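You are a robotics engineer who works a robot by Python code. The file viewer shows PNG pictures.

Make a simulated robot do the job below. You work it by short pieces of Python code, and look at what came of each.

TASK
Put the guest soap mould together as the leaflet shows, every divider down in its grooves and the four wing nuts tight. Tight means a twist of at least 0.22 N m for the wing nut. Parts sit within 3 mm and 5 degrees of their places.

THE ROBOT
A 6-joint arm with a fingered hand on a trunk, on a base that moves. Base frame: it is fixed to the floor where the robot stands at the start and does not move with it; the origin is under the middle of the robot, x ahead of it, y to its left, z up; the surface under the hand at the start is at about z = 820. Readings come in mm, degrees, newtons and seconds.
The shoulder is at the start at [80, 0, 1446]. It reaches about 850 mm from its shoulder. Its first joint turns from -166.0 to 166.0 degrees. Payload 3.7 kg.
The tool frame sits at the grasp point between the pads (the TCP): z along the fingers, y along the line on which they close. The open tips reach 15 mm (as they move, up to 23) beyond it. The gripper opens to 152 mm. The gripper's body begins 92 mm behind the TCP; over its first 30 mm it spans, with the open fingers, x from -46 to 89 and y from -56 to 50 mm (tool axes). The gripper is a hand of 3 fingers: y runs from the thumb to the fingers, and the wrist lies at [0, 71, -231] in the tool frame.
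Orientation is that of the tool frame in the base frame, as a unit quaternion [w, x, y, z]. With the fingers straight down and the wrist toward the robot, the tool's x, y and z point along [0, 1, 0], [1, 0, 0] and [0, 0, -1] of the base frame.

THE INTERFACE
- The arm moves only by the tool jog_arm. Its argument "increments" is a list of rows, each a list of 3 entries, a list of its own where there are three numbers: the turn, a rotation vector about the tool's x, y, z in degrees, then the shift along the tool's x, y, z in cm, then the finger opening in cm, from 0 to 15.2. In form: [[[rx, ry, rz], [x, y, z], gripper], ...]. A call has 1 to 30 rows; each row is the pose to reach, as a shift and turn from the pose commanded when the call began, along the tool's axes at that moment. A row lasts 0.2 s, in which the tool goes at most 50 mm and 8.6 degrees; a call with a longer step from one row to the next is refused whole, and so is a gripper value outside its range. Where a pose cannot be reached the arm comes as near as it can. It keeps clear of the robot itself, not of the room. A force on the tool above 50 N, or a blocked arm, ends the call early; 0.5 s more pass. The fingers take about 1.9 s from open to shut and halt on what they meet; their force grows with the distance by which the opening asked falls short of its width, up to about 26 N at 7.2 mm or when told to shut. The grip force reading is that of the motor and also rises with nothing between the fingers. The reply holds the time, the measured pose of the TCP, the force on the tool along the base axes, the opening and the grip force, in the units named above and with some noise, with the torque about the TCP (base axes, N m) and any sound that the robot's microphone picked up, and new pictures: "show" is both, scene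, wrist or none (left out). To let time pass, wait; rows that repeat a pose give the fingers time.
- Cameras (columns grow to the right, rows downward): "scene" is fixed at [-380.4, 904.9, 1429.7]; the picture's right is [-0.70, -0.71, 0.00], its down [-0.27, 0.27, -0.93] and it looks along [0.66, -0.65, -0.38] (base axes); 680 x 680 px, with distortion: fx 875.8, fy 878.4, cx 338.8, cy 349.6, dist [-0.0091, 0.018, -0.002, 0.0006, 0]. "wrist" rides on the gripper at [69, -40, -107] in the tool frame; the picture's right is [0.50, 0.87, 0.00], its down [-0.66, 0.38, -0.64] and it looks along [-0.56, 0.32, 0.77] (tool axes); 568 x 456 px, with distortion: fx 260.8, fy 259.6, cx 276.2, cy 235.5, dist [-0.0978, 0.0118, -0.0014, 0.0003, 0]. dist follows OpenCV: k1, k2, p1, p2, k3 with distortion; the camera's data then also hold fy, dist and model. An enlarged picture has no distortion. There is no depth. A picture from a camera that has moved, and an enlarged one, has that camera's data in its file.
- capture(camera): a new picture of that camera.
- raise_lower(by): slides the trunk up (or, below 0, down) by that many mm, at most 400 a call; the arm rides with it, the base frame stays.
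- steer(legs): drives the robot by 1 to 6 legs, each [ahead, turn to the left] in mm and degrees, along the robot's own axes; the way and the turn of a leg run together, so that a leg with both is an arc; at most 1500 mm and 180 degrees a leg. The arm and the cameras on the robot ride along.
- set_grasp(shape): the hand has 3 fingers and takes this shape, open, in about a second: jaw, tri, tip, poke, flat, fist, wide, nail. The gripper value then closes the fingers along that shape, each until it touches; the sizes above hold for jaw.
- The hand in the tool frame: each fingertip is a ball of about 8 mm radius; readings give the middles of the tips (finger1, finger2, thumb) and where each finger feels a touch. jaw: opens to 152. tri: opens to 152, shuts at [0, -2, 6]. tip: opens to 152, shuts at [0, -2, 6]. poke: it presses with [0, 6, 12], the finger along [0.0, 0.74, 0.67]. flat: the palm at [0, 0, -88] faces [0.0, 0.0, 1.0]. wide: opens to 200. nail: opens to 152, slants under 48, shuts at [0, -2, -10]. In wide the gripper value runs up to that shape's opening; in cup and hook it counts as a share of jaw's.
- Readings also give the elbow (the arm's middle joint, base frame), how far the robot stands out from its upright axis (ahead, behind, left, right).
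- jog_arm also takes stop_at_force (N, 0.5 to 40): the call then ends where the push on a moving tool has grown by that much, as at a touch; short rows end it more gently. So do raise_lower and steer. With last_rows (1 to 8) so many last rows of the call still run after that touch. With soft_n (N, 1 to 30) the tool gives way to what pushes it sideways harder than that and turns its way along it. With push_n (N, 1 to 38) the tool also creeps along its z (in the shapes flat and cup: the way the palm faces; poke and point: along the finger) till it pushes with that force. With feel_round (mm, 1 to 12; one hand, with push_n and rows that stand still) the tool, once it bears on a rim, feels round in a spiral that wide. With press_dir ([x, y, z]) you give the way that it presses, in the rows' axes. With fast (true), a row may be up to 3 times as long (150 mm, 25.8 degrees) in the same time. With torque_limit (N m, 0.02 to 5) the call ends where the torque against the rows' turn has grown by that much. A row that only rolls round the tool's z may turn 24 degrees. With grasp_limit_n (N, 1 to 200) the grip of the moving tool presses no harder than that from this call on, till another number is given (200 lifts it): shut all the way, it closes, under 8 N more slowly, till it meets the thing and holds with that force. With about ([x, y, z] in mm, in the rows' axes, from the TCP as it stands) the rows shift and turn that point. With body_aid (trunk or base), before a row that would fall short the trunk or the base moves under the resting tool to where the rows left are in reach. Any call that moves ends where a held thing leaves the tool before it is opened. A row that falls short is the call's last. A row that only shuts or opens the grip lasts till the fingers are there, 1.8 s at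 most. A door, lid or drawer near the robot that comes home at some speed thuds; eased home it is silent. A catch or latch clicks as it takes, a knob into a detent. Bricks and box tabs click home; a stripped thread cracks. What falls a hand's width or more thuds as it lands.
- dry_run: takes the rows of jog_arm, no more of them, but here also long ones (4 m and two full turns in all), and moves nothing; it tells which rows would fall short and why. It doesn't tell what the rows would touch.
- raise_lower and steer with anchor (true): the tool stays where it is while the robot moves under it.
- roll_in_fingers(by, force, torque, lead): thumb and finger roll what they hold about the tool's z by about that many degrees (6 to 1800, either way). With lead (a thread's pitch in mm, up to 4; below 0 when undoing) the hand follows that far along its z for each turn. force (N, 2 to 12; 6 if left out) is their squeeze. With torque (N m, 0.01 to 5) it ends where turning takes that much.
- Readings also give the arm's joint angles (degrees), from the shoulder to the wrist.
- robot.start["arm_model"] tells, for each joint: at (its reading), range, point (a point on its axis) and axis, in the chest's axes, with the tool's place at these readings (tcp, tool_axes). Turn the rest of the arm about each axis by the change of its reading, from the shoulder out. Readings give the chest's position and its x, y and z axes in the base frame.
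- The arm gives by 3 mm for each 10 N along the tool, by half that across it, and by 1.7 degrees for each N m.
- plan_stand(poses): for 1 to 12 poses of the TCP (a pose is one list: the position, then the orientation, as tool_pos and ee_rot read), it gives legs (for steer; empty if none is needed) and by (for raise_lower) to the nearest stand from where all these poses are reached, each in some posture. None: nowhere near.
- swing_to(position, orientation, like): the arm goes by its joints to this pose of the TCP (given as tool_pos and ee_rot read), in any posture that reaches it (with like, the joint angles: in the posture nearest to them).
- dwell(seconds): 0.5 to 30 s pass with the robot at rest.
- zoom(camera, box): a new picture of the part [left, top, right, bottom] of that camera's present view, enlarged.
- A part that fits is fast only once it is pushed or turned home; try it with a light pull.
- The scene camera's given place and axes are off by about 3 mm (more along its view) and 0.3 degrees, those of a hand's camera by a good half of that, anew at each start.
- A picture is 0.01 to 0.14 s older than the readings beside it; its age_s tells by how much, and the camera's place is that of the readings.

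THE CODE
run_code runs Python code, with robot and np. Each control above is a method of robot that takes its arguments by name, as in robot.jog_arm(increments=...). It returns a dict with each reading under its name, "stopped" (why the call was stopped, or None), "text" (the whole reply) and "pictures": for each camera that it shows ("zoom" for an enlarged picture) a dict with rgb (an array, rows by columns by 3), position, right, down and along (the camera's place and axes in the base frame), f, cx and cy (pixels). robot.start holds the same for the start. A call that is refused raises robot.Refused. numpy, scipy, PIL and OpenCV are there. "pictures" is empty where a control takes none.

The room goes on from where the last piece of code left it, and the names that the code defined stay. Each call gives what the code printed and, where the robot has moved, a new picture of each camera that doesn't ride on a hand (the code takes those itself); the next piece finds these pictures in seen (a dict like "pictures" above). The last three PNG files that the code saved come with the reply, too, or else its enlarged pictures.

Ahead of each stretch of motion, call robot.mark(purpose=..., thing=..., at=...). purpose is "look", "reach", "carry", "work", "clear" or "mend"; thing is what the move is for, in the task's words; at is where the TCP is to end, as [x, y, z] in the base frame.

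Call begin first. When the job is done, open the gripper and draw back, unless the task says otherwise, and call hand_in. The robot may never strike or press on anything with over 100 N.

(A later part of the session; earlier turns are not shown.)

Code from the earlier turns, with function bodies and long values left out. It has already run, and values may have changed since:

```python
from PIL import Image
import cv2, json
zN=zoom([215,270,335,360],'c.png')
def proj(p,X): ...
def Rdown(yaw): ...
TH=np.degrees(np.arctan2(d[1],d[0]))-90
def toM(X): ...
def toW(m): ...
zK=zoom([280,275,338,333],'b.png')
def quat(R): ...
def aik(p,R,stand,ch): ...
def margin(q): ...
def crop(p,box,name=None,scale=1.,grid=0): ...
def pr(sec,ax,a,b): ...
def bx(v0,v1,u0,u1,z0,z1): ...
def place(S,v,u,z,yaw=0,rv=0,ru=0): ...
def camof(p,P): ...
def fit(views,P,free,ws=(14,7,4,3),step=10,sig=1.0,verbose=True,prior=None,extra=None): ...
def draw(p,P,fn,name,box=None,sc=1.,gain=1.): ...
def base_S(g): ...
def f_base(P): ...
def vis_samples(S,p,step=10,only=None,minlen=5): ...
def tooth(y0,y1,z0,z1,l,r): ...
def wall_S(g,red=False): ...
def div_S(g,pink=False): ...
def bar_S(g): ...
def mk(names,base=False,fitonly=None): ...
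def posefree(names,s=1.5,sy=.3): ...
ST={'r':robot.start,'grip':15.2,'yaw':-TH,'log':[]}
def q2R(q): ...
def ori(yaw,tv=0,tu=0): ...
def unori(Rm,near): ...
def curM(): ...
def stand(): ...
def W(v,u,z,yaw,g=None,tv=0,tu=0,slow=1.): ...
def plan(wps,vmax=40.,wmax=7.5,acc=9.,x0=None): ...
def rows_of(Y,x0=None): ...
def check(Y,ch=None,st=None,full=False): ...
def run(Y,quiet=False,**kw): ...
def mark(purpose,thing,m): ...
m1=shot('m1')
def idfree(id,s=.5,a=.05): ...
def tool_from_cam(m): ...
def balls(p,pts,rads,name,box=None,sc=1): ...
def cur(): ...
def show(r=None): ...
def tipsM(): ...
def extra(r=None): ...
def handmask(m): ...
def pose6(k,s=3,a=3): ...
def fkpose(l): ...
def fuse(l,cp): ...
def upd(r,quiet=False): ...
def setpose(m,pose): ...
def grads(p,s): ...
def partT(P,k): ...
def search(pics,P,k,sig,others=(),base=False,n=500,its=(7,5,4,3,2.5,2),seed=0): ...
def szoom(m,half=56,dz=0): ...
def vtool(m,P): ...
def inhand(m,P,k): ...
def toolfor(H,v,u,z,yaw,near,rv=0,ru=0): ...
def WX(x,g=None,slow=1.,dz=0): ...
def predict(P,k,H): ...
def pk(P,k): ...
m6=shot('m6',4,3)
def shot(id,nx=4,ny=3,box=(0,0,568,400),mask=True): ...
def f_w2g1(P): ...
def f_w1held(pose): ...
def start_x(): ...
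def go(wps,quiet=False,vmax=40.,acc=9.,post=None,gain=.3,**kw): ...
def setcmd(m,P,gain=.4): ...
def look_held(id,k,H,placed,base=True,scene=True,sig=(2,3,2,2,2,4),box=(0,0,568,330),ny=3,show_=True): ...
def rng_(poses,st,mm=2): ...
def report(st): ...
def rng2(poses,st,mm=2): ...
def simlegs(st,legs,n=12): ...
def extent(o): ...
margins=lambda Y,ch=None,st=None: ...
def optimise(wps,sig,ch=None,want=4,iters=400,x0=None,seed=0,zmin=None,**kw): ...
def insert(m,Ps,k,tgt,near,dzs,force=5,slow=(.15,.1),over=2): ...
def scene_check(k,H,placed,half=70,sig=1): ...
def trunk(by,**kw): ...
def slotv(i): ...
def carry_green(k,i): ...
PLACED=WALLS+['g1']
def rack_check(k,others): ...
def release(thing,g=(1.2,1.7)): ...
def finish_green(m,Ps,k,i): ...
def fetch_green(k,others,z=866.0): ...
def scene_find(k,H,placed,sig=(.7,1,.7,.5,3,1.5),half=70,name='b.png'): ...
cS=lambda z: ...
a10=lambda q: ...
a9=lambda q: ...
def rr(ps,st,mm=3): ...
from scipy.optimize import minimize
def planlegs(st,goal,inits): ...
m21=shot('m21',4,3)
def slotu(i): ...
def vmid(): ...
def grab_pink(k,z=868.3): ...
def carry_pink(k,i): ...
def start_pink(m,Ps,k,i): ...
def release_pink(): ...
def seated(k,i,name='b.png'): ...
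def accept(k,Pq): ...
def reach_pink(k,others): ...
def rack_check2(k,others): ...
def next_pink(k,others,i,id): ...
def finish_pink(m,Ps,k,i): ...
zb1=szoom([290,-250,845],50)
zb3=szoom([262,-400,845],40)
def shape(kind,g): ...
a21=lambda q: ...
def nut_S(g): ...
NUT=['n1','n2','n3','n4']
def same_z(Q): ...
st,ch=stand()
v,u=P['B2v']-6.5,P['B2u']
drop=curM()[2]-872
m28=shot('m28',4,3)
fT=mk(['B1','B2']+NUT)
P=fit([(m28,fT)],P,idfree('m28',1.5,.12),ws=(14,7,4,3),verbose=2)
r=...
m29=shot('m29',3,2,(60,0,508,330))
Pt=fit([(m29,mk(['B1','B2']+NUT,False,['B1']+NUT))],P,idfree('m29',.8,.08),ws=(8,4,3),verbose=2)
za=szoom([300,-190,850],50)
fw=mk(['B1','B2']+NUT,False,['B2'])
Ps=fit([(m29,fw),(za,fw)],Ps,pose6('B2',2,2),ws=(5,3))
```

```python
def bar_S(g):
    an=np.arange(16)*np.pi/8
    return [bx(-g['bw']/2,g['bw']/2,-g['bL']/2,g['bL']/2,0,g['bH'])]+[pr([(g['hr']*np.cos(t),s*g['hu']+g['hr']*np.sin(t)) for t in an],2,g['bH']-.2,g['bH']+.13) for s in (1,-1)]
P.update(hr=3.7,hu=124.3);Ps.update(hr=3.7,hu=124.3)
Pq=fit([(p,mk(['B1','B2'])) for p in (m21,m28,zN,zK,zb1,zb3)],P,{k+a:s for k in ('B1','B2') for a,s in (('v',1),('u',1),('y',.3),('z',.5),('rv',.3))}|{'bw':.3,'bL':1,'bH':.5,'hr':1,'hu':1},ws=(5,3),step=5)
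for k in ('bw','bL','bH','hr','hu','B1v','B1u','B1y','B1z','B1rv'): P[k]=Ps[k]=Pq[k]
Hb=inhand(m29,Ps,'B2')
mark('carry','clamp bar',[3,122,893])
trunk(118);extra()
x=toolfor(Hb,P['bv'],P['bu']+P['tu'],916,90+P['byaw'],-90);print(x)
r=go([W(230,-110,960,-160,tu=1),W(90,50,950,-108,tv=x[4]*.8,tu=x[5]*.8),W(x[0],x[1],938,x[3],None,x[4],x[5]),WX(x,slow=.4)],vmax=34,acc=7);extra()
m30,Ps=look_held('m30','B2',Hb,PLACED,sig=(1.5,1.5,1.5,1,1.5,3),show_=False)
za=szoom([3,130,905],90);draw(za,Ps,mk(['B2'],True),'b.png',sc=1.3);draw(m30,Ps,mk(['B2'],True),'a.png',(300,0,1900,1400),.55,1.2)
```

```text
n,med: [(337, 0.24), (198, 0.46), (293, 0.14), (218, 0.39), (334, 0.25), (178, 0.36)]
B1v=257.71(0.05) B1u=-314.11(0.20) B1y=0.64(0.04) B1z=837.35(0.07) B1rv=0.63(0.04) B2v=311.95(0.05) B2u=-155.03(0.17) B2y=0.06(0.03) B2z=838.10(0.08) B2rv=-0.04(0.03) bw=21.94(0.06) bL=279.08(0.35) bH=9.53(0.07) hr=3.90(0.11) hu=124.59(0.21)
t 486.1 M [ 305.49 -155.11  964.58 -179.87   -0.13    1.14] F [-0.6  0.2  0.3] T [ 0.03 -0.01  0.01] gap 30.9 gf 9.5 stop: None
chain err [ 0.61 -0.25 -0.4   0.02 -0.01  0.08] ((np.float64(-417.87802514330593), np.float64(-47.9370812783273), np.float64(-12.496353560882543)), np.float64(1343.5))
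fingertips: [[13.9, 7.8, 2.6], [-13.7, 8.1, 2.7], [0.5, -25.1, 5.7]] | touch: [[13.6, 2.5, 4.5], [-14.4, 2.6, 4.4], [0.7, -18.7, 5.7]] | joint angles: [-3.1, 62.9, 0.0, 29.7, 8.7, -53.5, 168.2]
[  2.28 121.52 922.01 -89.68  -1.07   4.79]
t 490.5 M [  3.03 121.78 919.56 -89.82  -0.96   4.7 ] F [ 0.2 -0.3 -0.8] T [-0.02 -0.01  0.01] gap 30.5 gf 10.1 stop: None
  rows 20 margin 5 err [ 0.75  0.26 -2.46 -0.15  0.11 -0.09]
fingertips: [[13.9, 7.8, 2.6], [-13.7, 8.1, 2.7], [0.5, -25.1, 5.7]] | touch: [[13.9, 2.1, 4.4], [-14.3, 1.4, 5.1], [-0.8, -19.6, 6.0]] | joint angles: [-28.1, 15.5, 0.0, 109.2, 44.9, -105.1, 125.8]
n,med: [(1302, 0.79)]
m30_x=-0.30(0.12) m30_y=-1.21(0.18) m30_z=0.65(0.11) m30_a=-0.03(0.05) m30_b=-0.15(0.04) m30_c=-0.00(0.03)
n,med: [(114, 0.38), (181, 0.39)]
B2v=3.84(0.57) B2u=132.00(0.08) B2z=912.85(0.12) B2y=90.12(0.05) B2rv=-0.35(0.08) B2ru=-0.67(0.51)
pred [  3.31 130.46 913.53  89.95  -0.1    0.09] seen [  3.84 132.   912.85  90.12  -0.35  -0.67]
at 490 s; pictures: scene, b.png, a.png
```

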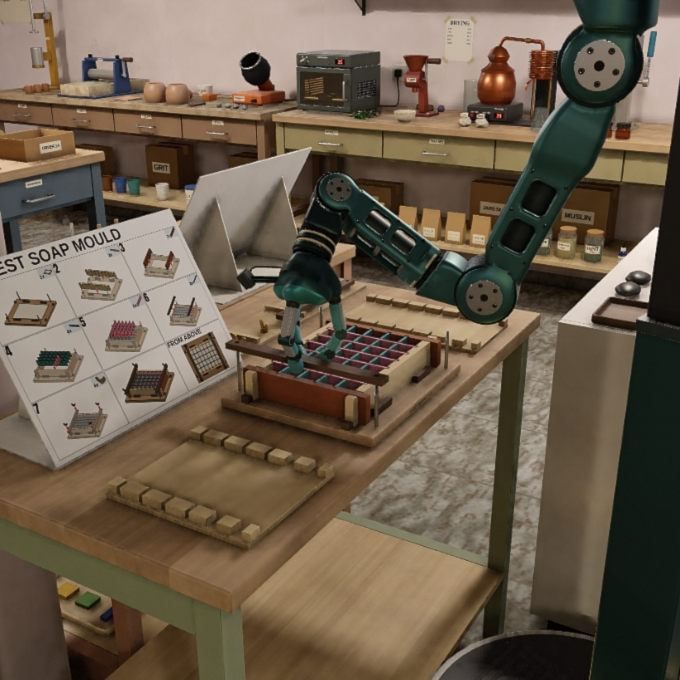

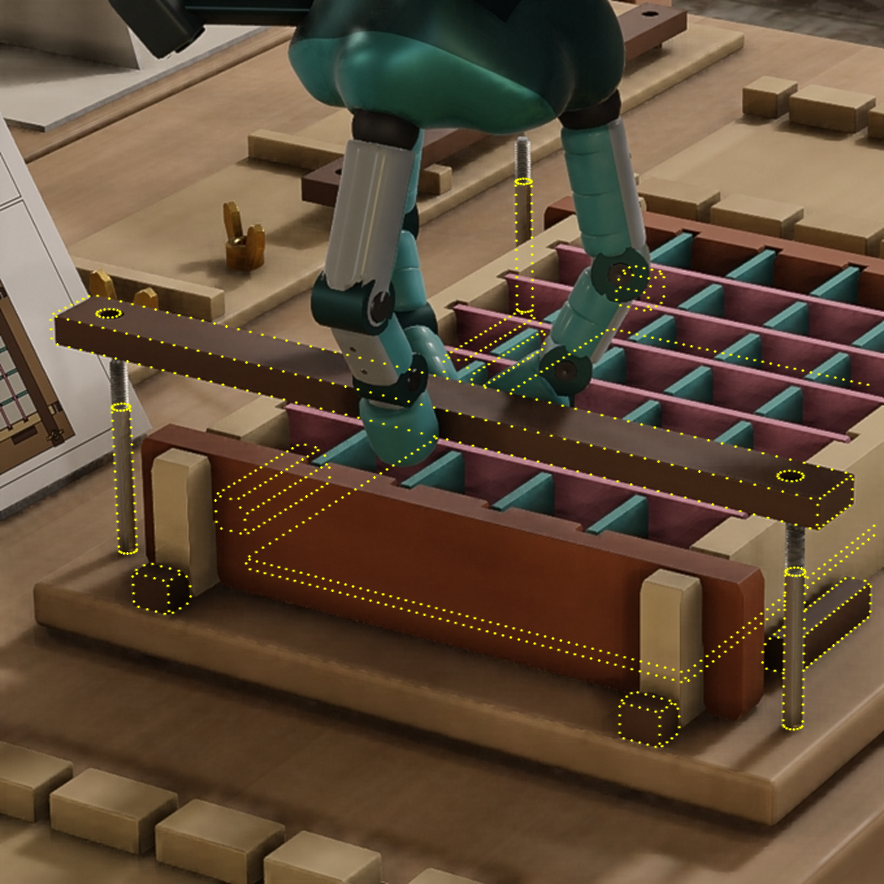

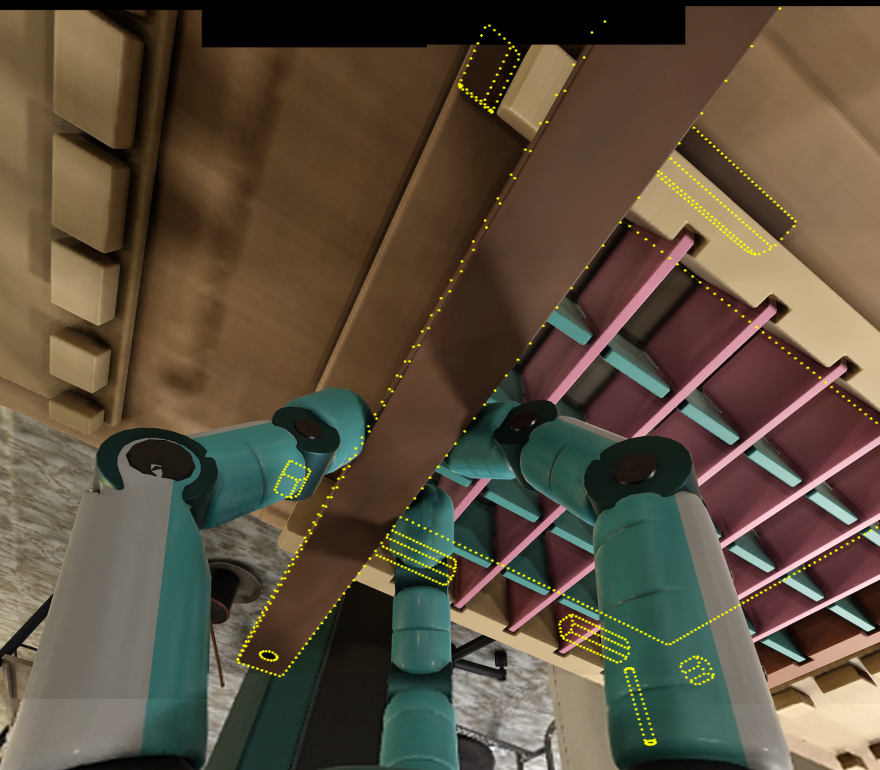

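```python
def stud_xy(sv,su,Q=None):
    Q=Q or P;return toM(place([np.array([[sv*Q['tv'],su*Q['tu'],0.]])],Q['bv'],Q['bu'],Q['bz'],Q['byaw'])[0][0])[:2]
def bar_refine(m,Ps,k,su):
    zs=[szoom([*stud_xy(sv,su),900],17) for sv in (1,-1)];fw=mk(PLACED+[k],2,[k])
    Pq=fit([(p,fw) for p in [m]+zs],Ps,pose6(k,2,2),ws=(5,3),step=4)
    fs=mk(PLACED+[k],True,[]);Pb=fit([(p,fs) for p in zs],Pq,{'bv':.5,'bu':.1,'byaw':.01,'tv':.3},ws=(6,4),step=4)
    print('studs',stud_xy(1,su),stud_xy(-1,su),'base shift',Pb['bv']-P['bv'])
    ims=[]
    for z in zs: draw(z,Pq,mk([k],True),'t.png',sc=.8);ims.append(np.array(Image.open('t.png')))
    import os;os.remove('t.png');Image.fromarray(np.hstack(ims)).save('a.png');return Pq
Pq=bar_refine(m30,Ps,'B2',1)
```

```text
n,med: [(118, 0.33), (75, 1.32), (176, 1.19)]
B2v=3.52(0.08) B2u=132.01(0.06) B2z=912.75(0.06) B2y=90.12(0.04) B2rv=-0.38(0.03) B2ru=-0.86(0.26)
n,med: [(93, 0.42), (289, 0.95)]
bv=2.45(0.04) bu=5.90(0.06) byaw=0.10(0.01) tv=124.28(0.04)
studs [126.61 130.42] [-121.98  129.99] base shift -0.08321658713112656
at 490 s; pictures: a.png
```

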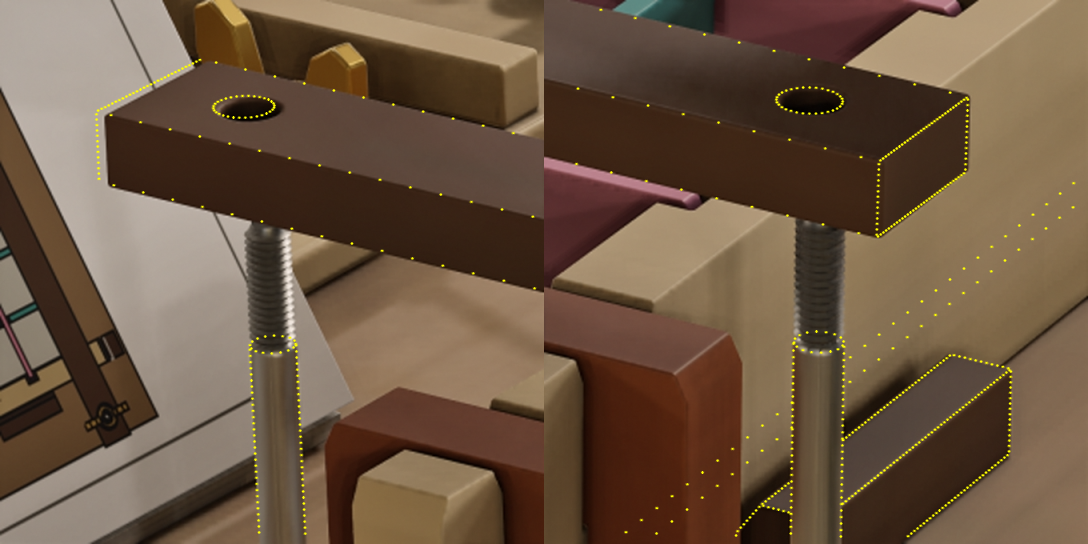

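```python
zs=[szoom([*stud_xy(sv,1),900],17) for sv in (1,-1)];fw=mk(PLACED+['B2'],2,['B2'])
Pq=fit([(p,fw) for p in [m30]+zs],dict(Pq,bL=277.8,hu=124.2,B2v=2.9),pose6('B2',2,2)|{'bL':1,'hu':1,'hr':.5,'bH':.4},ws=(5,3),step=4)
for k in ('bL','hu','hr','bH'): P[k]=Pq[k]
sa,sb=stud_xy(1,1),stud_xy(-1,1);c=(sa+sb)/2
H=inhand(m30,Pq,'B2');setcmd(m30,Pq,.7)
zbar=P['bz']+P['H']
x=toolfor(H,c[0],c[1],zbar,90+P['byaw'],-90);print(x)
r=go([WX(x,dz=910.5-zbar,slow=.05),WX(x,dz=902-zbar,slow=.04)],stop_at_force=4);extra()
Pt=predict(P,'B2',H);print(pk(Pt,'B2'))
def bar_scene(Pt,k,su):
    zs=[szoom([*stud_xy(sv,su),898],17) for sv in (1,-1)];fw=mk(PLACED+[k],2,[k])
    Pq=search(zs,Pt,k,[.8,.8,1,.3,1.2,1],others=PLACED,base=True,n=200,its=(8,5,3));Pq=fit([(p,fw) for p in zs],Pq,pose6(k,.8,1),ws=(5,3),step=4)
    ims=[]
    for z in zs: draw(z,Pq,mk([k]),'t.png',sc=.75);ims.append(np.array(Image.open('t.png')))
    import os;os.remove('t.png');Image.fromarray(np.hstack(ims)).save('a.png');return Pq
Pq=bar_scene(Pt,'B2',1)
```

```text
n,med: [(118, 0.41), (157, 0.29), (207, 0.41)]
B2v=2.70(0.06) B2u=131.94(0.07) B2z=912.62(0.06) B2y=90.11(0.05) B2rv=-0.31(0.03) B2ru=-0.22(0.23) bL=278.06(0.16) hu=124.21(0.12) hr=4.13(0.07) bH=9.75(0.06)
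visual tool [  3.07 122.65 918.4  -89.91  -1.05   4.78] minus fused [ 0.04  0.88 -1.16 -0.09 -0.09  0.08] minus chain [ 0.57  1.06 -2.88 -0.19 -0.01  0.02]
[  2.72 120.94 890.65 -89.94  -1.35   4.56]
t 492.2 M [  3.72 119.76 908.79 -89.88  -1.36   4.49] F [-0.3  0.2 -0.3] T [ 0.04  0.03 -0.04] gap 30.5 gf 10.1 stop: None
  rows 7 margin 10 err [ 1.   -1.18  0.98  0.06 -0.01 -0.07]
fingertips: [[13.9, 7.8, 2.6], [-13.7, 8.1, 2.7], [0.5, -25.1, 5.7]] | touch: [[13.8, 1.9, 3.5], [-13.6, 2.1, 4.4], [0.0, -20.5, 5.8]] | joint angles: [-27.9, 15.1, 0.0, 107.3, 44.5, -103.9, 124.3]
[  3.31 129.02 902.97  90.16   0.01   0.07]
n,med: [(156, 0.24), (221, 0.5)]
B2v=3.73(0.38) B2u=129.04(0.59) B2z=900.54(0.31) B2y=90.20(0.06) B2rv=0.06(0.03) B2ru=0.06(0.22)
at 492 s; pictures: scene, a.png
```

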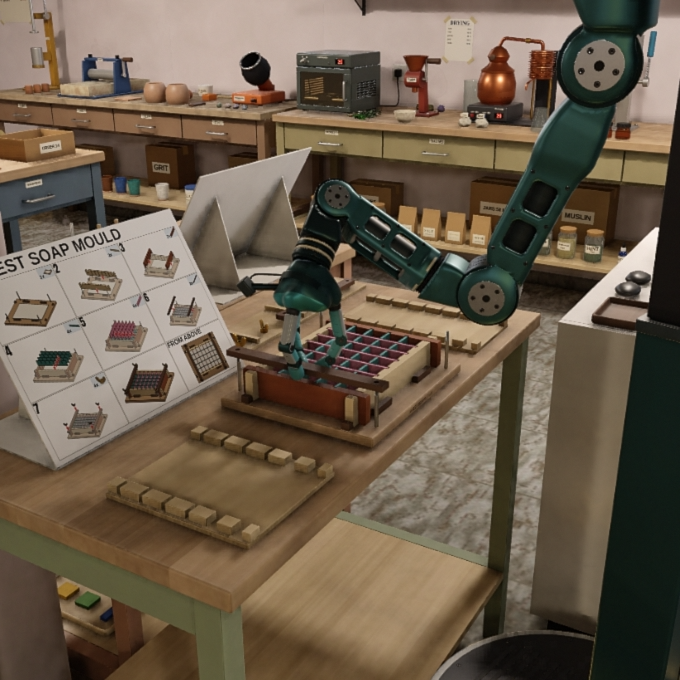

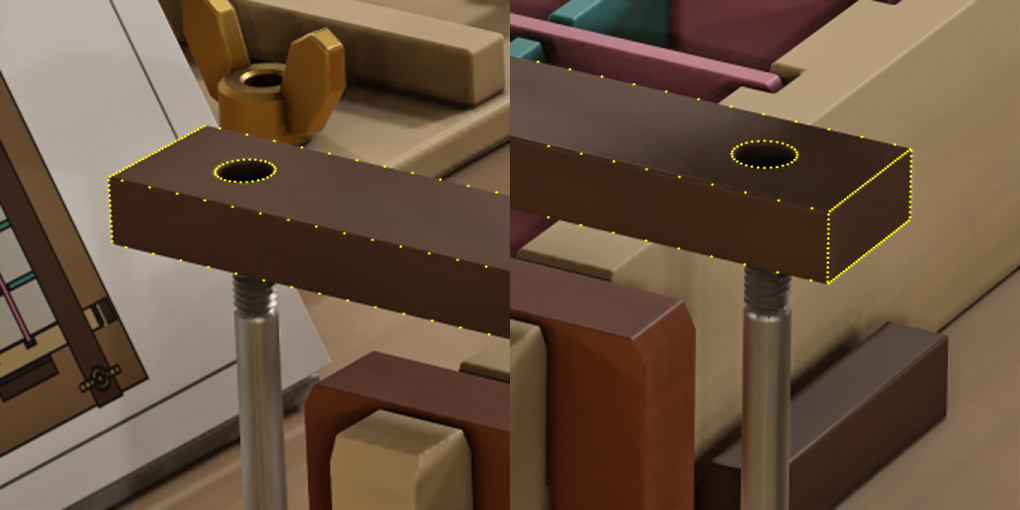

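```python
xx=x.copy();xx[0]-=.4;xx[1]+=.4
r=go([WX(xx,dz=1,slow=.05)],stop_at_force=3);extra();print(pk(predict(P,'B2',H),'B2'))
x0=start_x();mark('clear','clamp bar',x0+[0,0,25,0,0,0])
r=go([np.r_[x0+[0,0,dz,0,0,0],g] for dz,g in ((.5,3.2),(1.5,3.8),(5,4.2),(12,4.2),(22,4.2))]);extra()
Pt=dict(P,B2v=c[0],B2u=c[1],B2z=zbar,B2y=90.1,B2rv=0,B2ru=0);Pq=bar_scene(Pt,'B2',1);print(zbar)
```

```text
t 494.5 M [  2.63 120.09 896.87 -89.83  -1.4    4.44] F [-0.2  0.1  0.3] T [ 0.01  0.01 -0.03] gap 30.5 gf 10.2 stop: stopped in row 9: the force on the tool changed by as much as was asked; the commanded pose now lies on the row's line, as far along as the tool got
  rows 9 margin 12 err [ 0.09 -1.01 -0.07  0.1  -0.05 -0.11]
fingertips: [[13.9, 7.8, 2.6], [-13.0, 7.5, 3.5], [0.5, -25.1, 5.7]] | touch: [[14.2, 2.4, 4.4], [-14.0, 2.5, 3.7], [0.0, -19.8, 6.2]] | joint angles: [-28.0, 14.1, 0.0, 106.0, 44.1, -102.3, 122.7] | stopped in row 9: the force on the tool changed by as much as was asked; the commanded pose now lies on the row's line, as far along as the tool got
[  2.2  129.34 891.04  90.21   0.04   0.12]
t 496.1 M [  1.86 121.39 919.44 -89.87  -1.31   4.46] F [-0.3 -0.7  0.2] T [-0.    0.03 -0.02] gap 43.4 gf 0.1 stop: None
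  rows 5 margin 10 err [-0.68  0.29  0.5   0.07  0.04 -0.09]
fingertips: [[25.4, 14.8, 6.7], [-26.2, 15.2, 6.0], [-0.2, -30.0, 6.1]] | joint angles: [-28.2, 15.6, 0.0, 109.1, 44.8, -105.4, 126.1]
n,med: [(160, 0.4), (240, 0.27)]
B2v=3.07(0.37) B2u=130.34(0.59) B2z=884.98(0.31) B2y=90.22(0.06) B2rv=0.00(0.03) B2ru=-0.27(0.22)
884.8345511448215
at 496 s; pictures: scene, a.png
```

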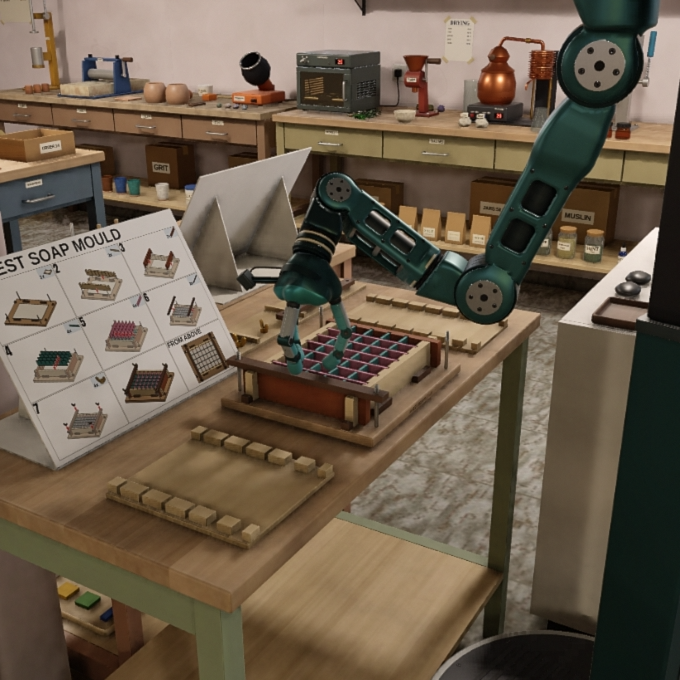

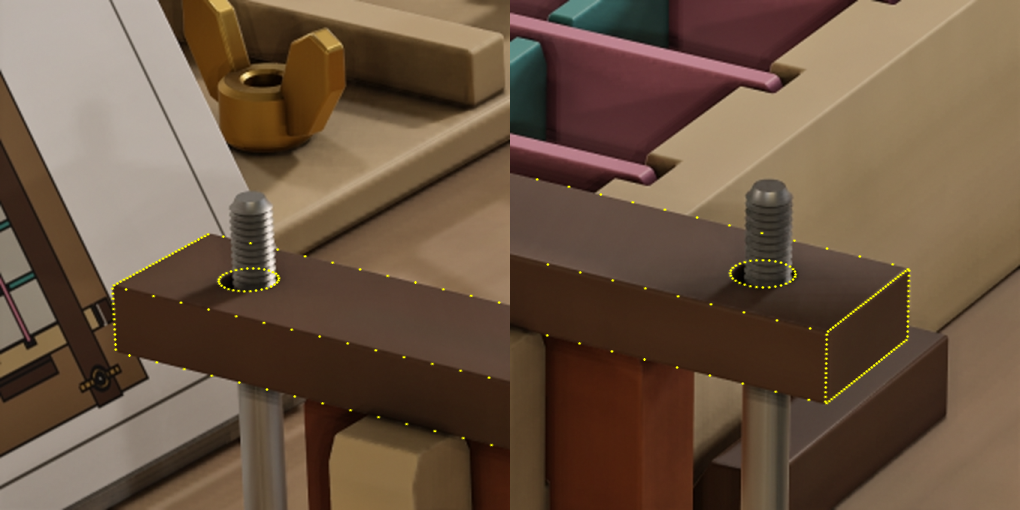

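```python
P.update(B2v=c[0]+.6,B2u=c[1],B2z=zbar+.1,B2y=90.2,B2rv=0,B2ru=0);PLACED.append('B2')
STUD={'fl':stud_xy(1,1),'nl':stud_xy(-1,1),'fr':stud_xy(1,-1),'nr':stud_xy(-1,-1)}
def yawrange(xy,st,ch,zs=(912,925),mm=3):
    az=np.degrees(np.arctan2(xy[1]-st[1],xy[0]-st[0]-80));ys=np.arange(az-178,az,2.)
    ok=[min(margin(aik([*xy,z],ori(y),st,ch)) for z in zs)>mm for y in ys];best=(0,0,0);i=0
    while i<len(ys):
        if ok[i]:
            j=i
            while j+1<len(ys) and ok[j+1]: j+=1
            if j-i>best[0]: best=(j-i,round(ys[i]),round(ys[j]))
            i=j
        i+=1
    return best[1:]
for st in [(-418,-180,-12),(-418,-160,-18)]:
    print(st,'shoulder',st[0]+80*np.cos(np.radians(st[2])),st[1]+80*np.sin(np.radians(st[2])))
    for n,xy in STUD.items(): print(' ',n,[(ch,yawrange(xy,st,ch)) for ch in (1220,1280,1340,1400,1440,1475)])
    for n,y in (('n1',-103.4),('n2',-123.5),('n3',-181),('n4',-167.7)): print(' ',n,rr([[P[n+'v'],P[n+'u'],z,y,0,0] for z in (843,872)],st,2),end='')
    print('\n  B1',rr([[251,-314,z,-179.4,0,0] for z in (847,872)],st,2),'B-',rr([[2,-127,z,-90,0,5] for z in (895,935)],st,2))
```

```text
(-418, -180, -12) shoulder -339.74819194129554 -196.63293526542074
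  fl [(1220, (-132, -52)), (1280, (-132, -42)), (1340, (-134, -58)), (1400, (-136, -78)), (1440, (-136, -96)), (1475, (-138, -122))]
  nl [(1220, (0, 0)), (1280, (-109, -77)), (1340, (-111, -53)), (1400, (-113, -37)), (1440, (-113, -27)), (1475, (-115, -15))]
  fr [(1220, (-154, -122)), (1280, (-156, -100)), (1340, (-158, -84)), (1400, (-160, -66)), (1440, (-160, -34)), (1475, (-162, -58))]
  nr [(1220, (0, 0)), (1280, (0, 0)), (1340, (-114, -108)), (1400, (-150, -90)), (1440, (-152, -78)), (1475, (-152, -68))]
  n1 (960, 1215)  n2 (950, 1295)  n3 (1070, 1265)  n4 (1010, 1170)
  B1 (1095, 1360) B- (1390, 1475)
(-418, -160, -18) shoulder -341.9154786963877 -184.72135954999578
  fl [(1220, (-132, -58)), (1280, (-134, -40)), (1340, (-136, -54)), (1400, (-136, -74)), (1440, (-138, -92)), (1475, (-138, -116))]
  nl [(1220, (0, 0)), (1280, (-109, -81)), (1340, (-113, -57)), (1400, (-115, -41)), (1440, (-115, -29)), (1475, (-117, -17))]
  fr [(1220, (-155, -123)), (1280, (-157, -103)), (1340, (-159, -87)), (1400, (-161, -67)), (1440, (-163, -37)), (1475, (-163, -59))]
  nr [(1220, (0, 0)), (1280, (0, 0)), (1340, (-115, -111)), (1400, (-153, -93)), (1440, (-155, -81)), (1475, (-155, -71))]
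  n1 (960, 1215)  n2 (950, 1290)  n3 (950, 1250)  n4 (1060, 1115)
  B1 (1020, 1355) B- (1400, 1475)
at 496 s; pictures: none, as the robot has not moved
```

```python
def ringdraw(m,stc,box,name,sc=2):
    pc=camof(m,P);im=np.clip(np.ascontiguousarray(crop(m,box,None,sc))*1.5,0,255).astype(np.uint8)
    for z,rad,col in ((257,265,(255,255,0)),(60,304,(255,0,0))):
        an=np.radians(np.arange(0,360,4));X=toW(np.c_[stc[0]+rad*np.cos(an),stc[1]+rad*np.sin(an),np.full(len(an),z)])
        for q in (proj(pc,X)-box[:2])*sc:
            if np.abs(q).max()<5000: cv2.circle(im,(int(q[0]),int(q[1])),1,col,-1)
    Image.fromarray(im).save(name)
ringdraw(m1,(-523,174),(900,780,1500,1080),'a.png',1.8)
ringdraw(m6,(-523,174),(0,0,750,750),'b.png',1.0)
def pose(m,yawM): return [float(a) for a in toW(m)]+quat(Rdown(yawM+TH))
for ps in ([pose([293.7,-378.7,843],-167.7)],[pose([293.7,-378.7,843],-167.7),pose([-122,-119,915],-120)],[pose([280,-480,843],-180)]):
    t=robot.plan_stand(poses=ps);print(t['text'])
    if t.get('legs'): print(simlegs(stand()[0],t['legs'])[-1])
```

```text
legs: [[0.0, -42.0], [1009.0, 0.0], [0.0, 42.0]]
by: -200.0
[ 168.03 -869.22  -12.5 ]
legs: None
by: None
legs: [[0.0, -42.0], [1009.0, 0.0], [0.0, 42.0]]
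by: 0.0
[ 168.03 -869.22  -12.5 ]
at 496 s; pictures: scene, a.png, b.png
```

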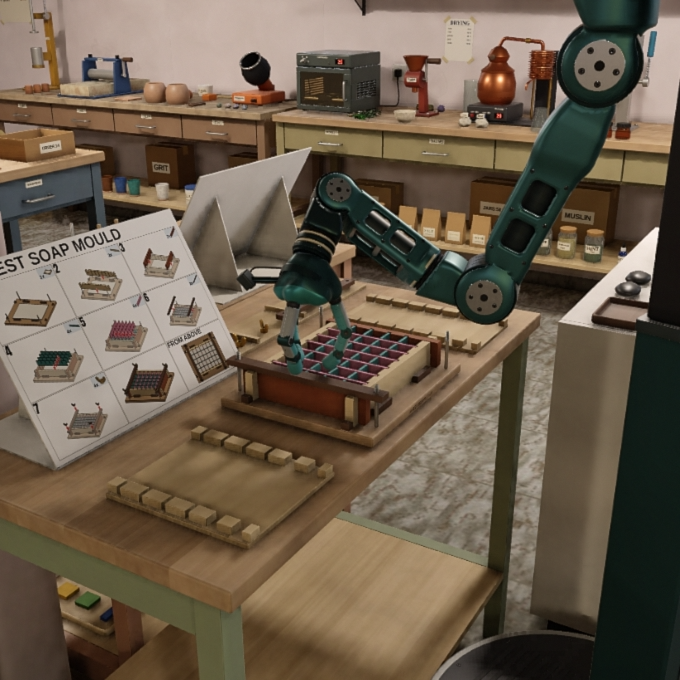

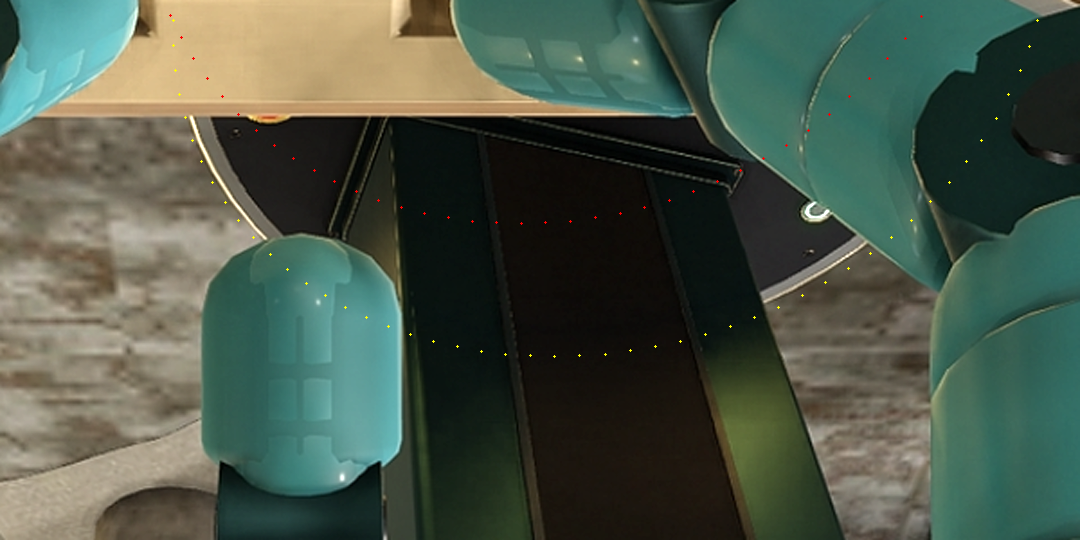

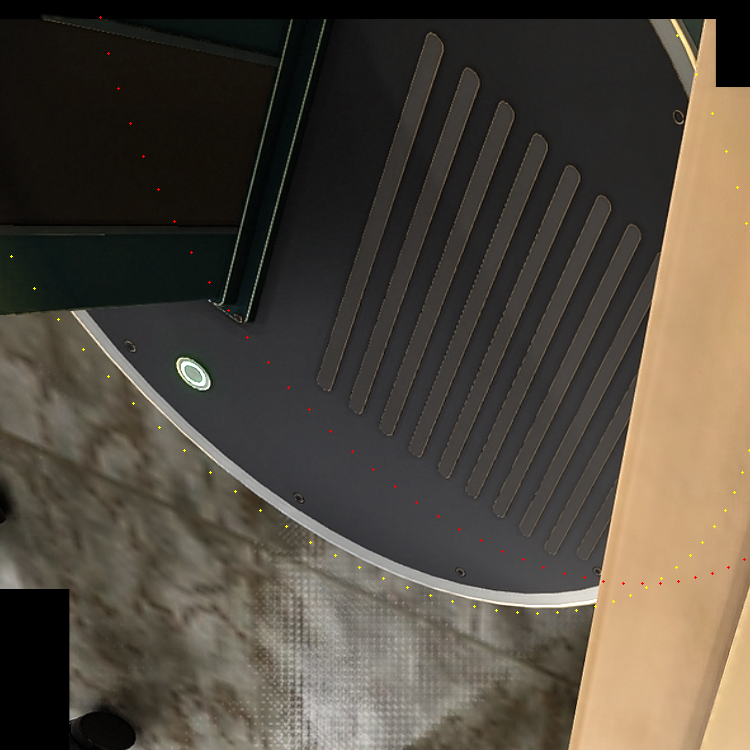

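```python
import inspect
print(curM(), stand(), ST)
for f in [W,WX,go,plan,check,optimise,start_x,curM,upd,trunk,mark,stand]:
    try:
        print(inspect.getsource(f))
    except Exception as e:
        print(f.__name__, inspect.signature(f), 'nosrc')
```

```text
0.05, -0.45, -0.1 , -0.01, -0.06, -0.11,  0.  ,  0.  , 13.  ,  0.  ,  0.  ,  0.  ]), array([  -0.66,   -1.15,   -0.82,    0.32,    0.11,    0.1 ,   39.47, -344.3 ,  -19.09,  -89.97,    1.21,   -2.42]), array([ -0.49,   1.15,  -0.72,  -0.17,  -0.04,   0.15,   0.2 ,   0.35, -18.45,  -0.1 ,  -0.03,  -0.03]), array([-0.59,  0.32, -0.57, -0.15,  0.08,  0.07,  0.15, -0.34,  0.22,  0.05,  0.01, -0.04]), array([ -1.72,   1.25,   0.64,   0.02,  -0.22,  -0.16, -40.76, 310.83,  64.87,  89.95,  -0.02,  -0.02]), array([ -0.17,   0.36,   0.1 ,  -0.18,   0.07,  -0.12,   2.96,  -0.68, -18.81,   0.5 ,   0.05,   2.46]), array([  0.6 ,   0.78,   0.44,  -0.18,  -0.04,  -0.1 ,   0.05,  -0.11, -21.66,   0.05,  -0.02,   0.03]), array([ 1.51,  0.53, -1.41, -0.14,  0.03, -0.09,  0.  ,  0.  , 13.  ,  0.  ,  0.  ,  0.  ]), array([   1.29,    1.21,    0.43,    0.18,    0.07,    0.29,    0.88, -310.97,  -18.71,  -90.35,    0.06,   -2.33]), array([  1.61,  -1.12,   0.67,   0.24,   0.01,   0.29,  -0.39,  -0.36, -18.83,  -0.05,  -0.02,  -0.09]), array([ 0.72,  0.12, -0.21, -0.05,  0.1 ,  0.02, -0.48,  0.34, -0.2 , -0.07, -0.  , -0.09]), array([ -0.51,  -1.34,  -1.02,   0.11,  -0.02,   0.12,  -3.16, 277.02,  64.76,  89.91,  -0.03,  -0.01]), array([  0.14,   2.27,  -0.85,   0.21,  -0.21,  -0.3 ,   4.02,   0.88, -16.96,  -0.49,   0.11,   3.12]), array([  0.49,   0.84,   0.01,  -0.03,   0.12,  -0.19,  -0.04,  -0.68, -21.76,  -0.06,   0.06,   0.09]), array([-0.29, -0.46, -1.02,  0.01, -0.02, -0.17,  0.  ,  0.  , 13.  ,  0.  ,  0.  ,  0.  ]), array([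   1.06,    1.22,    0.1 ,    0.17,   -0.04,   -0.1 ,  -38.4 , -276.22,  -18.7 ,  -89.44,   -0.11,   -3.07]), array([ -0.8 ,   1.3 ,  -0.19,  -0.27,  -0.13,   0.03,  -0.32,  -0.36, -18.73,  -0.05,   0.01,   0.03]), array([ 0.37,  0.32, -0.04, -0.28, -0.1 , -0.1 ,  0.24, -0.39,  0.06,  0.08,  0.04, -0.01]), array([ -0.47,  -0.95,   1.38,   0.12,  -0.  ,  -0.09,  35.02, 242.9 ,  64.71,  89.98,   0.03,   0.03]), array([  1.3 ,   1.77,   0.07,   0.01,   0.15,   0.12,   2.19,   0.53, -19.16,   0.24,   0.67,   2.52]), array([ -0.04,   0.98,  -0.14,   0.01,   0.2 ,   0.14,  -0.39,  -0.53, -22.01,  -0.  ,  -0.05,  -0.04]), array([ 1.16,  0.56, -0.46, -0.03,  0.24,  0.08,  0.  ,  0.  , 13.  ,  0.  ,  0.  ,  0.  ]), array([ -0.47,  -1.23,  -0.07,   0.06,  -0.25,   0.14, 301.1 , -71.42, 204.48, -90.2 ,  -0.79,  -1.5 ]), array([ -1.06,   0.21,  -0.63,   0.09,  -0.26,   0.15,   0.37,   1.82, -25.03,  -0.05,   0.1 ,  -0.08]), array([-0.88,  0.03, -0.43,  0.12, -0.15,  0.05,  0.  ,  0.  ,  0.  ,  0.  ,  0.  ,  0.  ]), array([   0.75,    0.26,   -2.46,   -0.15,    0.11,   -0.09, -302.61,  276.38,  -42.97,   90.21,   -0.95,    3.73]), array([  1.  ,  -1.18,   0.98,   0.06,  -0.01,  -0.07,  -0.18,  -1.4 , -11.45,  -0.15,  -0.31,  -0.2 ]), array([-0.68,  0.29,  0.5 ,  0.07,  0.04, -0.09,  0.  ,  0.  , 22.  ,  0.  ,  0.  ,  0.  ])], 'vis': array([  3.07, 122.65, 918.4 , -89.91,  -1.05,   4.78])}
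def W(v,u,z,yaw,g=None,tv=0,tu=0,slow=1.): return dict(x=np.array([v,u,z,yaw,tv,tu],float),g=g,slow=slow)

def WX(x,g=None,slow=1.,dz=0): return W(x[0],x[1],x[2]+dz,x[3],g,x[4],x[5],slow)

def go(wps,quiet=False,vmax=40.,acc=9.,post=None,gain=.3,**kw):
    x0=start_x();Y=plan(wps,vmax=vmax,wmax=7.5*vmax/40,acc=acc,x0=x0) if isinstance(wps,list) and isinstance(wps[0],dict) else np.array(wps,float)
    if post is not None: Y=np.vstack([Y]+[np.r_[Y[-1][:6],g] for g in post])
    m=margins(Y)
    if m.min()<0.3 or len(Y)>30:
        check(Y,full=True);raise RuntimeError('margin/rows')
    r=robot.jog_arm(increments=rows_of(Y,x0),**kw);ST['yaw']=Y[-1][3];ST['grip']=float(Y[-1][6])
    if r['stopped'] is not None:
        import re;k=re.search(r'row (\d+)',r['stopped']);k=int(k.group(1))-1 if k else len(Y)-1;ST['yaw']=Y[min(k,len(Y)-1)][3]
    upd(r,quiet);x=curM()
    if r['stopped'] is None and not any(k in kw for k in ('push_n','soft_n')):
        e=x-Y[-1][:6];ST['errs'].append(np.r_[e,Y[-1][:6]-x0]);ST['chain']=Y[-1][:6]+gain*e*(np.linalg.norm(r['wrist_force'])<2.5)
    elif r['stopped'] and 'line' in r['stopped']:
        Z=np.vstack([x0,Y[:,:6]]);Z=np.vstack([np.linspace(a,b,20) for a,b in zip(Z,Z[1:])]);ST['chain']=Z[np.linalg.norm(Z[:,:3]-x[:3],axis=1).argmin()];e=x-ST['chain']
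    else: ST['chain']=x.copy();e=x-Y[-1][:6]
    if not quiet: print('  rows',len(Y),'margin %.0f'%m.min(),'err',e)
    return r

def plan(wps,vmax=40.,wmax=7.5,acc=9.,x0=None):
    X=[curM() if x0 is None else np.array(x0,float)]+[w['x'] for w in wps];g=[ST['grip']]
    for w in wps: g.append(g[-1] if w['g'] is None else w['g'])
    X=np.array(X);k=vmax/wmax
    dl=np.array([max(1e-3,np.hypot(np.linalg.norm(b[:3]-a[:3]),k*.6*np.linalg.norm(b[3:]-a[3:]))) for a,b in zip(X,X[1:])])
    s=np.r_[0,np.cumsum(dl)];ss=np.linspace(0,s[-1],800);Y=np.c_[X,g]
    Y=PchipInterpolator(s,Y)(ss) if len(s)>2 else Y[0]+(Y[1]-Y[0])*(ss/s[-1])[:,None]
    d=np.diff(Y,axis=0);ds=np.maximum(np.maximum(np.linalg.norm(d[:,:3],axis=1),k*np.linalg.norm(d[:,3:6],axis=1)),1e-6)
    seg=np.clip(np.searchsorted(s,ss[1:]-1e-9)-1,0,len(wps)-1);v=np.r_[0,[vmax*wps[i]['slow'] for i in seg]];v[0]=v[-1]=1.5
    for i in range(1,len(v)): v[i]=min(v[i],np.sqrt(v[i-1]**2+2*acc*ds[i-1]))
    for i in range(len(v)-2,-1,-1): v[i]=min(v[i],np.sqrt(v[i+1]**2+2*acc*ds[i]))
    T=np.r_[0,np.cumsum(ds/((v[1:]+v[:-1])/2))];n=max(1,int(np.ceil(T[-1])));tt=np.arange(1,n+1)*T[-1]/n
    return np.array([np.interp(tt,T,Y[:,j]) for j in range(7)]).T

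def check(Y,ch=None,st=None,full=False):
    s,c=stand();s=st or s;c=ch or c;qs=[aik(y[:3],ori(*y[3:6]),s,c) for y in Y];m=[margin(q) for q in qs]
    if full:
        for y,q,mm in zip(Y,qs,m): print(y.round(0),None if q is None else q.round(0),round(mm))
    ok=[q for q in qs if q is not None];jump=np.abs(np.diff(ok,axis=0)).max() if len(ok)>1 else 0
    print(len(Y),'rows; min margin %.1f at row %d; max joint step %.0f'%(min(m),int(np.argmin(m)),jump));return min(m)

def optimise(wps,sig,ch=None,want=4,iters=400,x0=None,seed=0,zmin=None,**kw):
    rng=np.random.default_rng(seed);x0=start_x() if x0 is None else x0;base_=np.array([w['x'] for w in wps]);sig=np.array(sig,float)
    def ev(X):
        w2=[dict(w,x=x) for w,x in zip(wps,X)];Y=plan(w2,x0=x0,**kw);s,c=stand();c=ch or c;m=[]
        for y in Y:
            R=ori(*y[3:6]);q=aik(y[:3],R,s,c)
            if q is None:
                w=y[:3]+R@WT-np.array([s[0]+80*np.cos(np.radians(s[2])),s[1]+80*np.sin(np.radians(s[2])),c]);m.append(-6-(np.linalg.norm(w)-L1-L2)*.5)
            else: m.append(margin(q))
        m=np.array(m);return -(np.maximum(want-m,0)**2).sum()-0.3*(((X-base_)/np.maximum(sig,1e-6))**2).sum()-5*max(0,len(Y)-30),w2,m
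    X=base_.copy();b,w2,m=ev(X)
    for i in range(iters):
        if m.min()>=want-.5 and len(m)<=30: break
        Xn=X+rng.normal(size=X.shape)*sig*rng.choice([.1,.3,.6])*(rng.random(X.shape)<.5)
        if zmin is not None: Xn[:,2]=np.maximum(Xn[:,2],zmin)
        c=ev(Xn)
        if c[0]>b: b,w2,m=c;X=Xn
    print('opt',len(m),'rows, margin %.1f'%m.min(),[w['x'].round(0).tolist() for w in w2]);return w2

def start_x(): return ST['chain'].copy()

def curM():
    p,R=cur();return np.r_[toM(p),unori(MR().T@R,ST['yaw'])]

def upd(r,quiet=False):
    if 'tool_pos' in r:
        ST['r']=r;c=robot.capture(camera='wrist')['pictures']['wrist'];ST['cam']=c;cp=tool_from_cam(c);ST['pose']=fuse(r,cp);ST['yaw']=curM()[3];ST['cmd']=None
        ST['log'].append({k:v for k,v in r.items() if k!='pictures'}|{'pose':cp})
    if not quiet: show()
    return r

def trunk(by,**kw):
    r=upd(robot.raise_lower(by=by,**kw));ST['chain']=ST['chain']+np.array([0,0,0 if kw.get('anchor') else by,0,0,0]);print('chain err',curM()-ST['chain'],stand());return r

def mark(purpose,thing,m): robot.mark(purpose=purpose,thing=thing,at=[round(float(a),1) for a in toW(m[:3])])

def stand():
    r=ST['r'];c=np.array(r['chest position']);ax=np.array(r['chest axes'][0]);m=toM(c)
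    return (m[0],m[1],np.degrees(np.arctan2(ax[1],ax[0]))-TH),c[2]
at 496 s; pictures: none, as the robot has not moved
```

```python
print(curM(), stand(), ST['chain'],ST['grip'])
```

```text
[  1.86 121.39 919.44 -89.87  -1.31   4.46] ((np.float64(-417.9494435756894), np.float64(-47.81501814910363), np.float64(-12.496353560882543)), np.float64(1343.5)) [  2.34 121.19 919.09 -89.91  -1.34   4.53] 4.2
at 496 s; pictures: none, as the robot has not moved
```

```python
p=robot.capture(camera='scene')['pictures']['scene'];Image.fromarray(p['rgb']).save('a.png')
z=szoom([270,-250,840],70);Image.fromarray(z['rgb']).save('b.png')
w=robot.capture(camera='wrist')['pictures']['wrist'];Image.fromarray(w['rgb']).save('c.png')
print(ST['r']['text'])
```

```text
time_s: 496.1
tool_pos: [520.7, 82.6, 919.1]
ee_rot: [-0.038, 0.991, 0.128, -0.016]
wrist_force: [-0.1, -0.7, 0.2]
ft_torque: [-0.01, 0.03, -0.02]
finger_gap: 43.4
grip_force: 0.1
shape: jaw
fingertips: [[25.4, 14.8, 6.7], [-26.2, 15.2, 6.0], [-0.2, -30.0, 6.1]]
joint angles: [-28.2, 15.6, 0.0, 109.1, 44.8, -105.4, 126.1]
elbow: [344.8, -118.4, 1023.7]
joints allow a turn about the tool's z of: [50.0, -20.0]
trunk travel left (down, up): [-703.0, 137.0]
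robot x, y, heading: [154.2, -187.6, 2.2]
stands out: [464.0, 268.0, 326.0, 304.0]
chest position: [157.8, -187.6, 1343.5]
chest axes: [[0.9993, 0.0379, 0.0], [-0.0379, 0.9993, -0.0001], [0.0, 0.0001, 1.0]]
at 496 s; pictures: a.png, b.png, c.png
```

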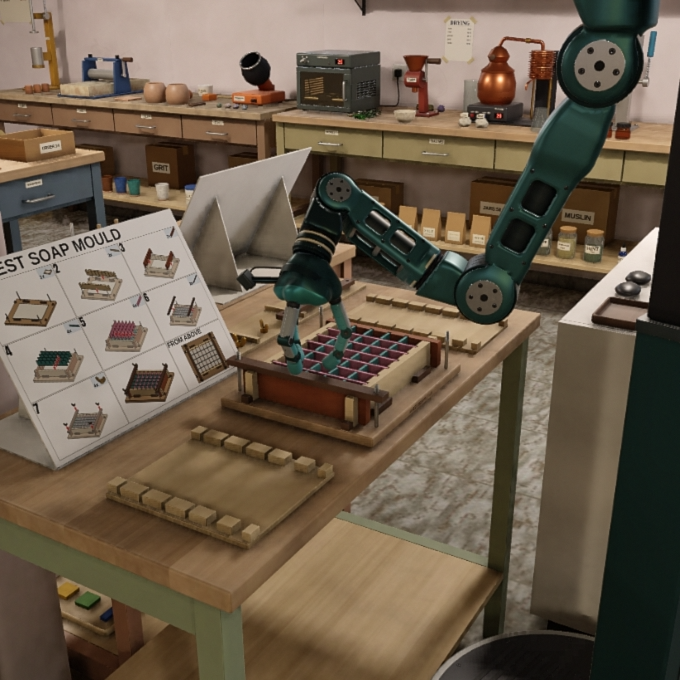

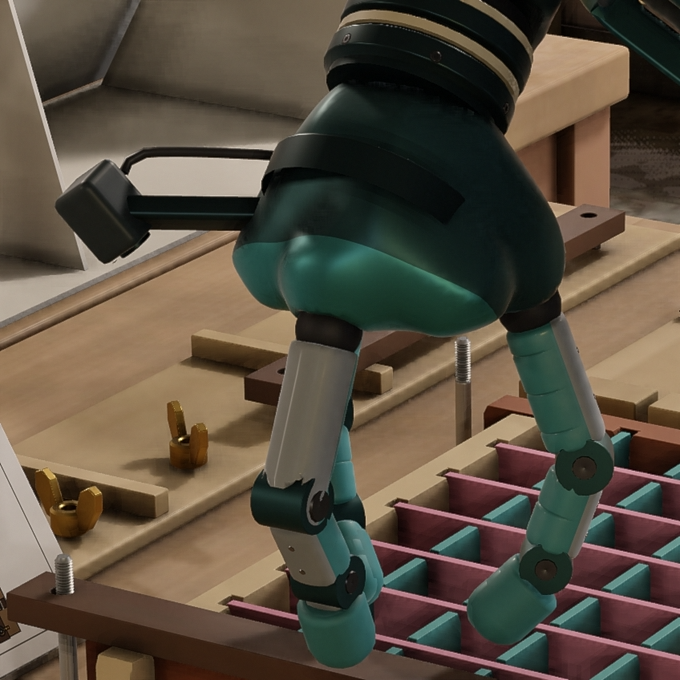

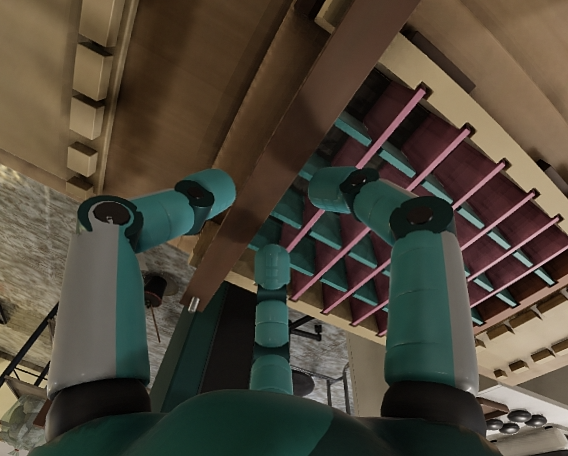

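```python
st,ch=stand()
def rep(st):
    print('stand',np.round(st,1),'shoulder',np.round([st[0]+80*np.cos(np.radians(st[2])),st[1]+80*np.sin(np.radians(st[2]))]))
    print(' B1 pick',rr([[251.2,-314.1,z,-179.4,0,0] for z in (847,900)],st),' place',rr([[2.7,-127,z,-90,0,0] for z in (900,930)],st))
    for k,y in (('n1',-103.4),('n2',-123.5),('n3',-181),('n4',-167.7)):
        print(' ',k,rr([[P[k+'v'],P[k+'u'],z,y,0,0] for z in (843,880)],st))
    for nm,s in (('fl',(1,1)),('nl',(-1,1)),('fr',(1,-1)),('nr',(-1,-1))):
        print(' ',nm,[(c,yawrange(stud_xy(*s),st,c)) for c in (1200,1280,1340,1400,1440,1475)])
rep(st)
legs,o=planlegs(st,np.array([-417,-176,-9.]),[[[-60,0],[80,-50],[80,50]],[[-60,-30],[60,-30],[80,60]],[[-100,40],[-30,-60],[150,30]],[[-80,-60],[100,-20],[40,80]]])
rep(tuple(o[-1]))
```

```text
stand [-417.9  -47.8  -12.5] shoulder [-340.  -65.]
 B1 pick (950, 1255)  place (1475, 1475)
  n1 (955, 1230)
  n2 (950, 1260)
  n3 None
  n4 None
  fl [(1200, (-141, -101)), (1280, (-143, -79)), (1340, (-145, -61)), (1400, (-147, -35)), (1440, (-147, -55)), (1475, (-149, -73))]
  nl [(1200, (0, 0)), (1280, (0, 0)), (1340, (-125, -83)), (1400, (-129, -63)), (1440, (-129, -53)), (1475, (-131, -43))]
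  fr [(1200, (-169, -153)), (1280, (-173, -119)), (1340, (-175, -101)), (1400, (-177, -83)), (1440, (-177, -59)), (1475, (-177, -71))]
  nr [(1200, (0, 0)), (1280, (0, 0)), (1340, (0, 0)), (1400, (-184, -122)), (1440, (-186, -112)), (1475, (-186, -102))]
[[-81.9, -2.0], [61.1, -96.5], [123.9, 104.7]] [-416.86 -168.64   -6.3 ] (np.float64(-148.8566901398322), np.float64(-486.25938652519505)) 752
stand [-416.9 -168.6   -6.3] shoulder [-337. -177.]
 B1 pick (1085, 1355)  place (1410, 1475)
  n1 (950, 1235)
  n2 (950, 1300)
  n3 (950, 1260)
  n4 (1055, 1130)
  fl [(1200, (-131, -67)), (1280, (-133, -39)), (1340, (-135, -49)), (1400, (-137, -69)), (1440, (-137, -85)), (1475, (-139, -107))]
  nl [(1200, (0, 0)), (1280, (-110, -82)), (1340, (-112, -58)), (1400, (-114, -42)), (1440, (-116, -30)), (1475, (-116, -20))]
  fr [(1200, (-154, -140)), (1280, (-158, -104)), (1340, (-160, -88)), (1400, (-162, -70)), (1440, (-164, -48)), (1475, (-164, -56))]
  nr [(1200, (0, 0)), (1280, (0, 0)), (1340, (0, 0)), (1400, (-155, -95)), (1440, (-157, -83)), (1475, (-157, -73))]
at 496 s; pictures: none, as the robot has not moved
```

```python
def planlegs2(st,goal,inits,ulim=-485,vback=-560):
    out=[]
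    for x0 in inits:
        def cost(x):
            L=x.reshape(-1,2);o=simlegs(st,L,6);ev,eu=extent(o);e=o[-1]-goal
            return np.sqrt(L[:,0]**2+9).sum()+1.8*np.sqrt(L[:,1]**2+4).sum()+2*(e[0]**2+e[1]**2+1*e[2]**2)+3*max(0,ev+147)**2+3*max(0,ulim-eu)**2+max(0,vback-o[:,0].min())**2
        s=minimize(cost,np.array(x0,float).ravel(),method='Powell',options=dict(maxiter=60,xtol=1e-2,ftol=1e-5));s=minimize(cost,s.x,method='BFGS')
        L=s.x.reshape(-1,2).round(1);o=simlegs(st,L);print(L.tolist(),o[-1].round(1),np.round(extent(o)),o[:,0].min().round(),round(s.fun));out.append((s.fun,L.tolist(),o))
    return sorted(out,key=lambda a:a[0])
res=planlegs2(st,np.array([-416,-171,-5.]),[[[-130,0],[30,-40],[150,45]],[[-130,-30],[160,0],[30,40]],[[-140,-35],[150,-10],[40,50]],[[-60,50],[-80,-80],[150,35]],[[-30,-30],[-100,0],[0,-20],[200,60]],[[-140,0],[0,-40],[150,0],[30,45]],[[-30,55],[-130,0],[0,-80],[130,35]]])
```

```text
[[-77.3, -65.9], [103.8, -22.6], [99.4, 95.2]] [-416.  -169.8   -5.8] [-146. -487.] -470.0 617
[[-87.7, -75.8], [124.8, -2.4], [87.2, 84.8]] [-415.9 -169.2   -5.9] [-145. -487.] -470.0 606
[[-86.3, -75.0], [122.2, -4.6], [88.8, 86.2]] [-416.2 -169.4   -5.9] [-146. -487.] -470.0 607
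[[-99.1, -5.5], [95.1, -83.2], [101.7, 95.0]] [-415.9 -169.8   -6.2] [-147. -487.] -514.0 632
[[-79.8, -0.7], [-0.0, -59.9], [100.9, -0.3], [69.7, 67.6]] [-416.  -168.6   -5.8] [-146. -486.] -496.0 508
[[-79.8, -0.7], [-0.0, -59.9], [100.9, -0.3], [69.7, 67.6]] [-416.  -168.6   -5.8] [-146. -486.] -496.0 508
[[-3.4, 53.3], [-161.9, 2.3], [-0.0, -49.7], [126.2, 0.8]] [-416.1 -170.5   -5.8] [-147. -483.] -542.0 493
at 496 s; pictures: none, as the robot has not moved
```

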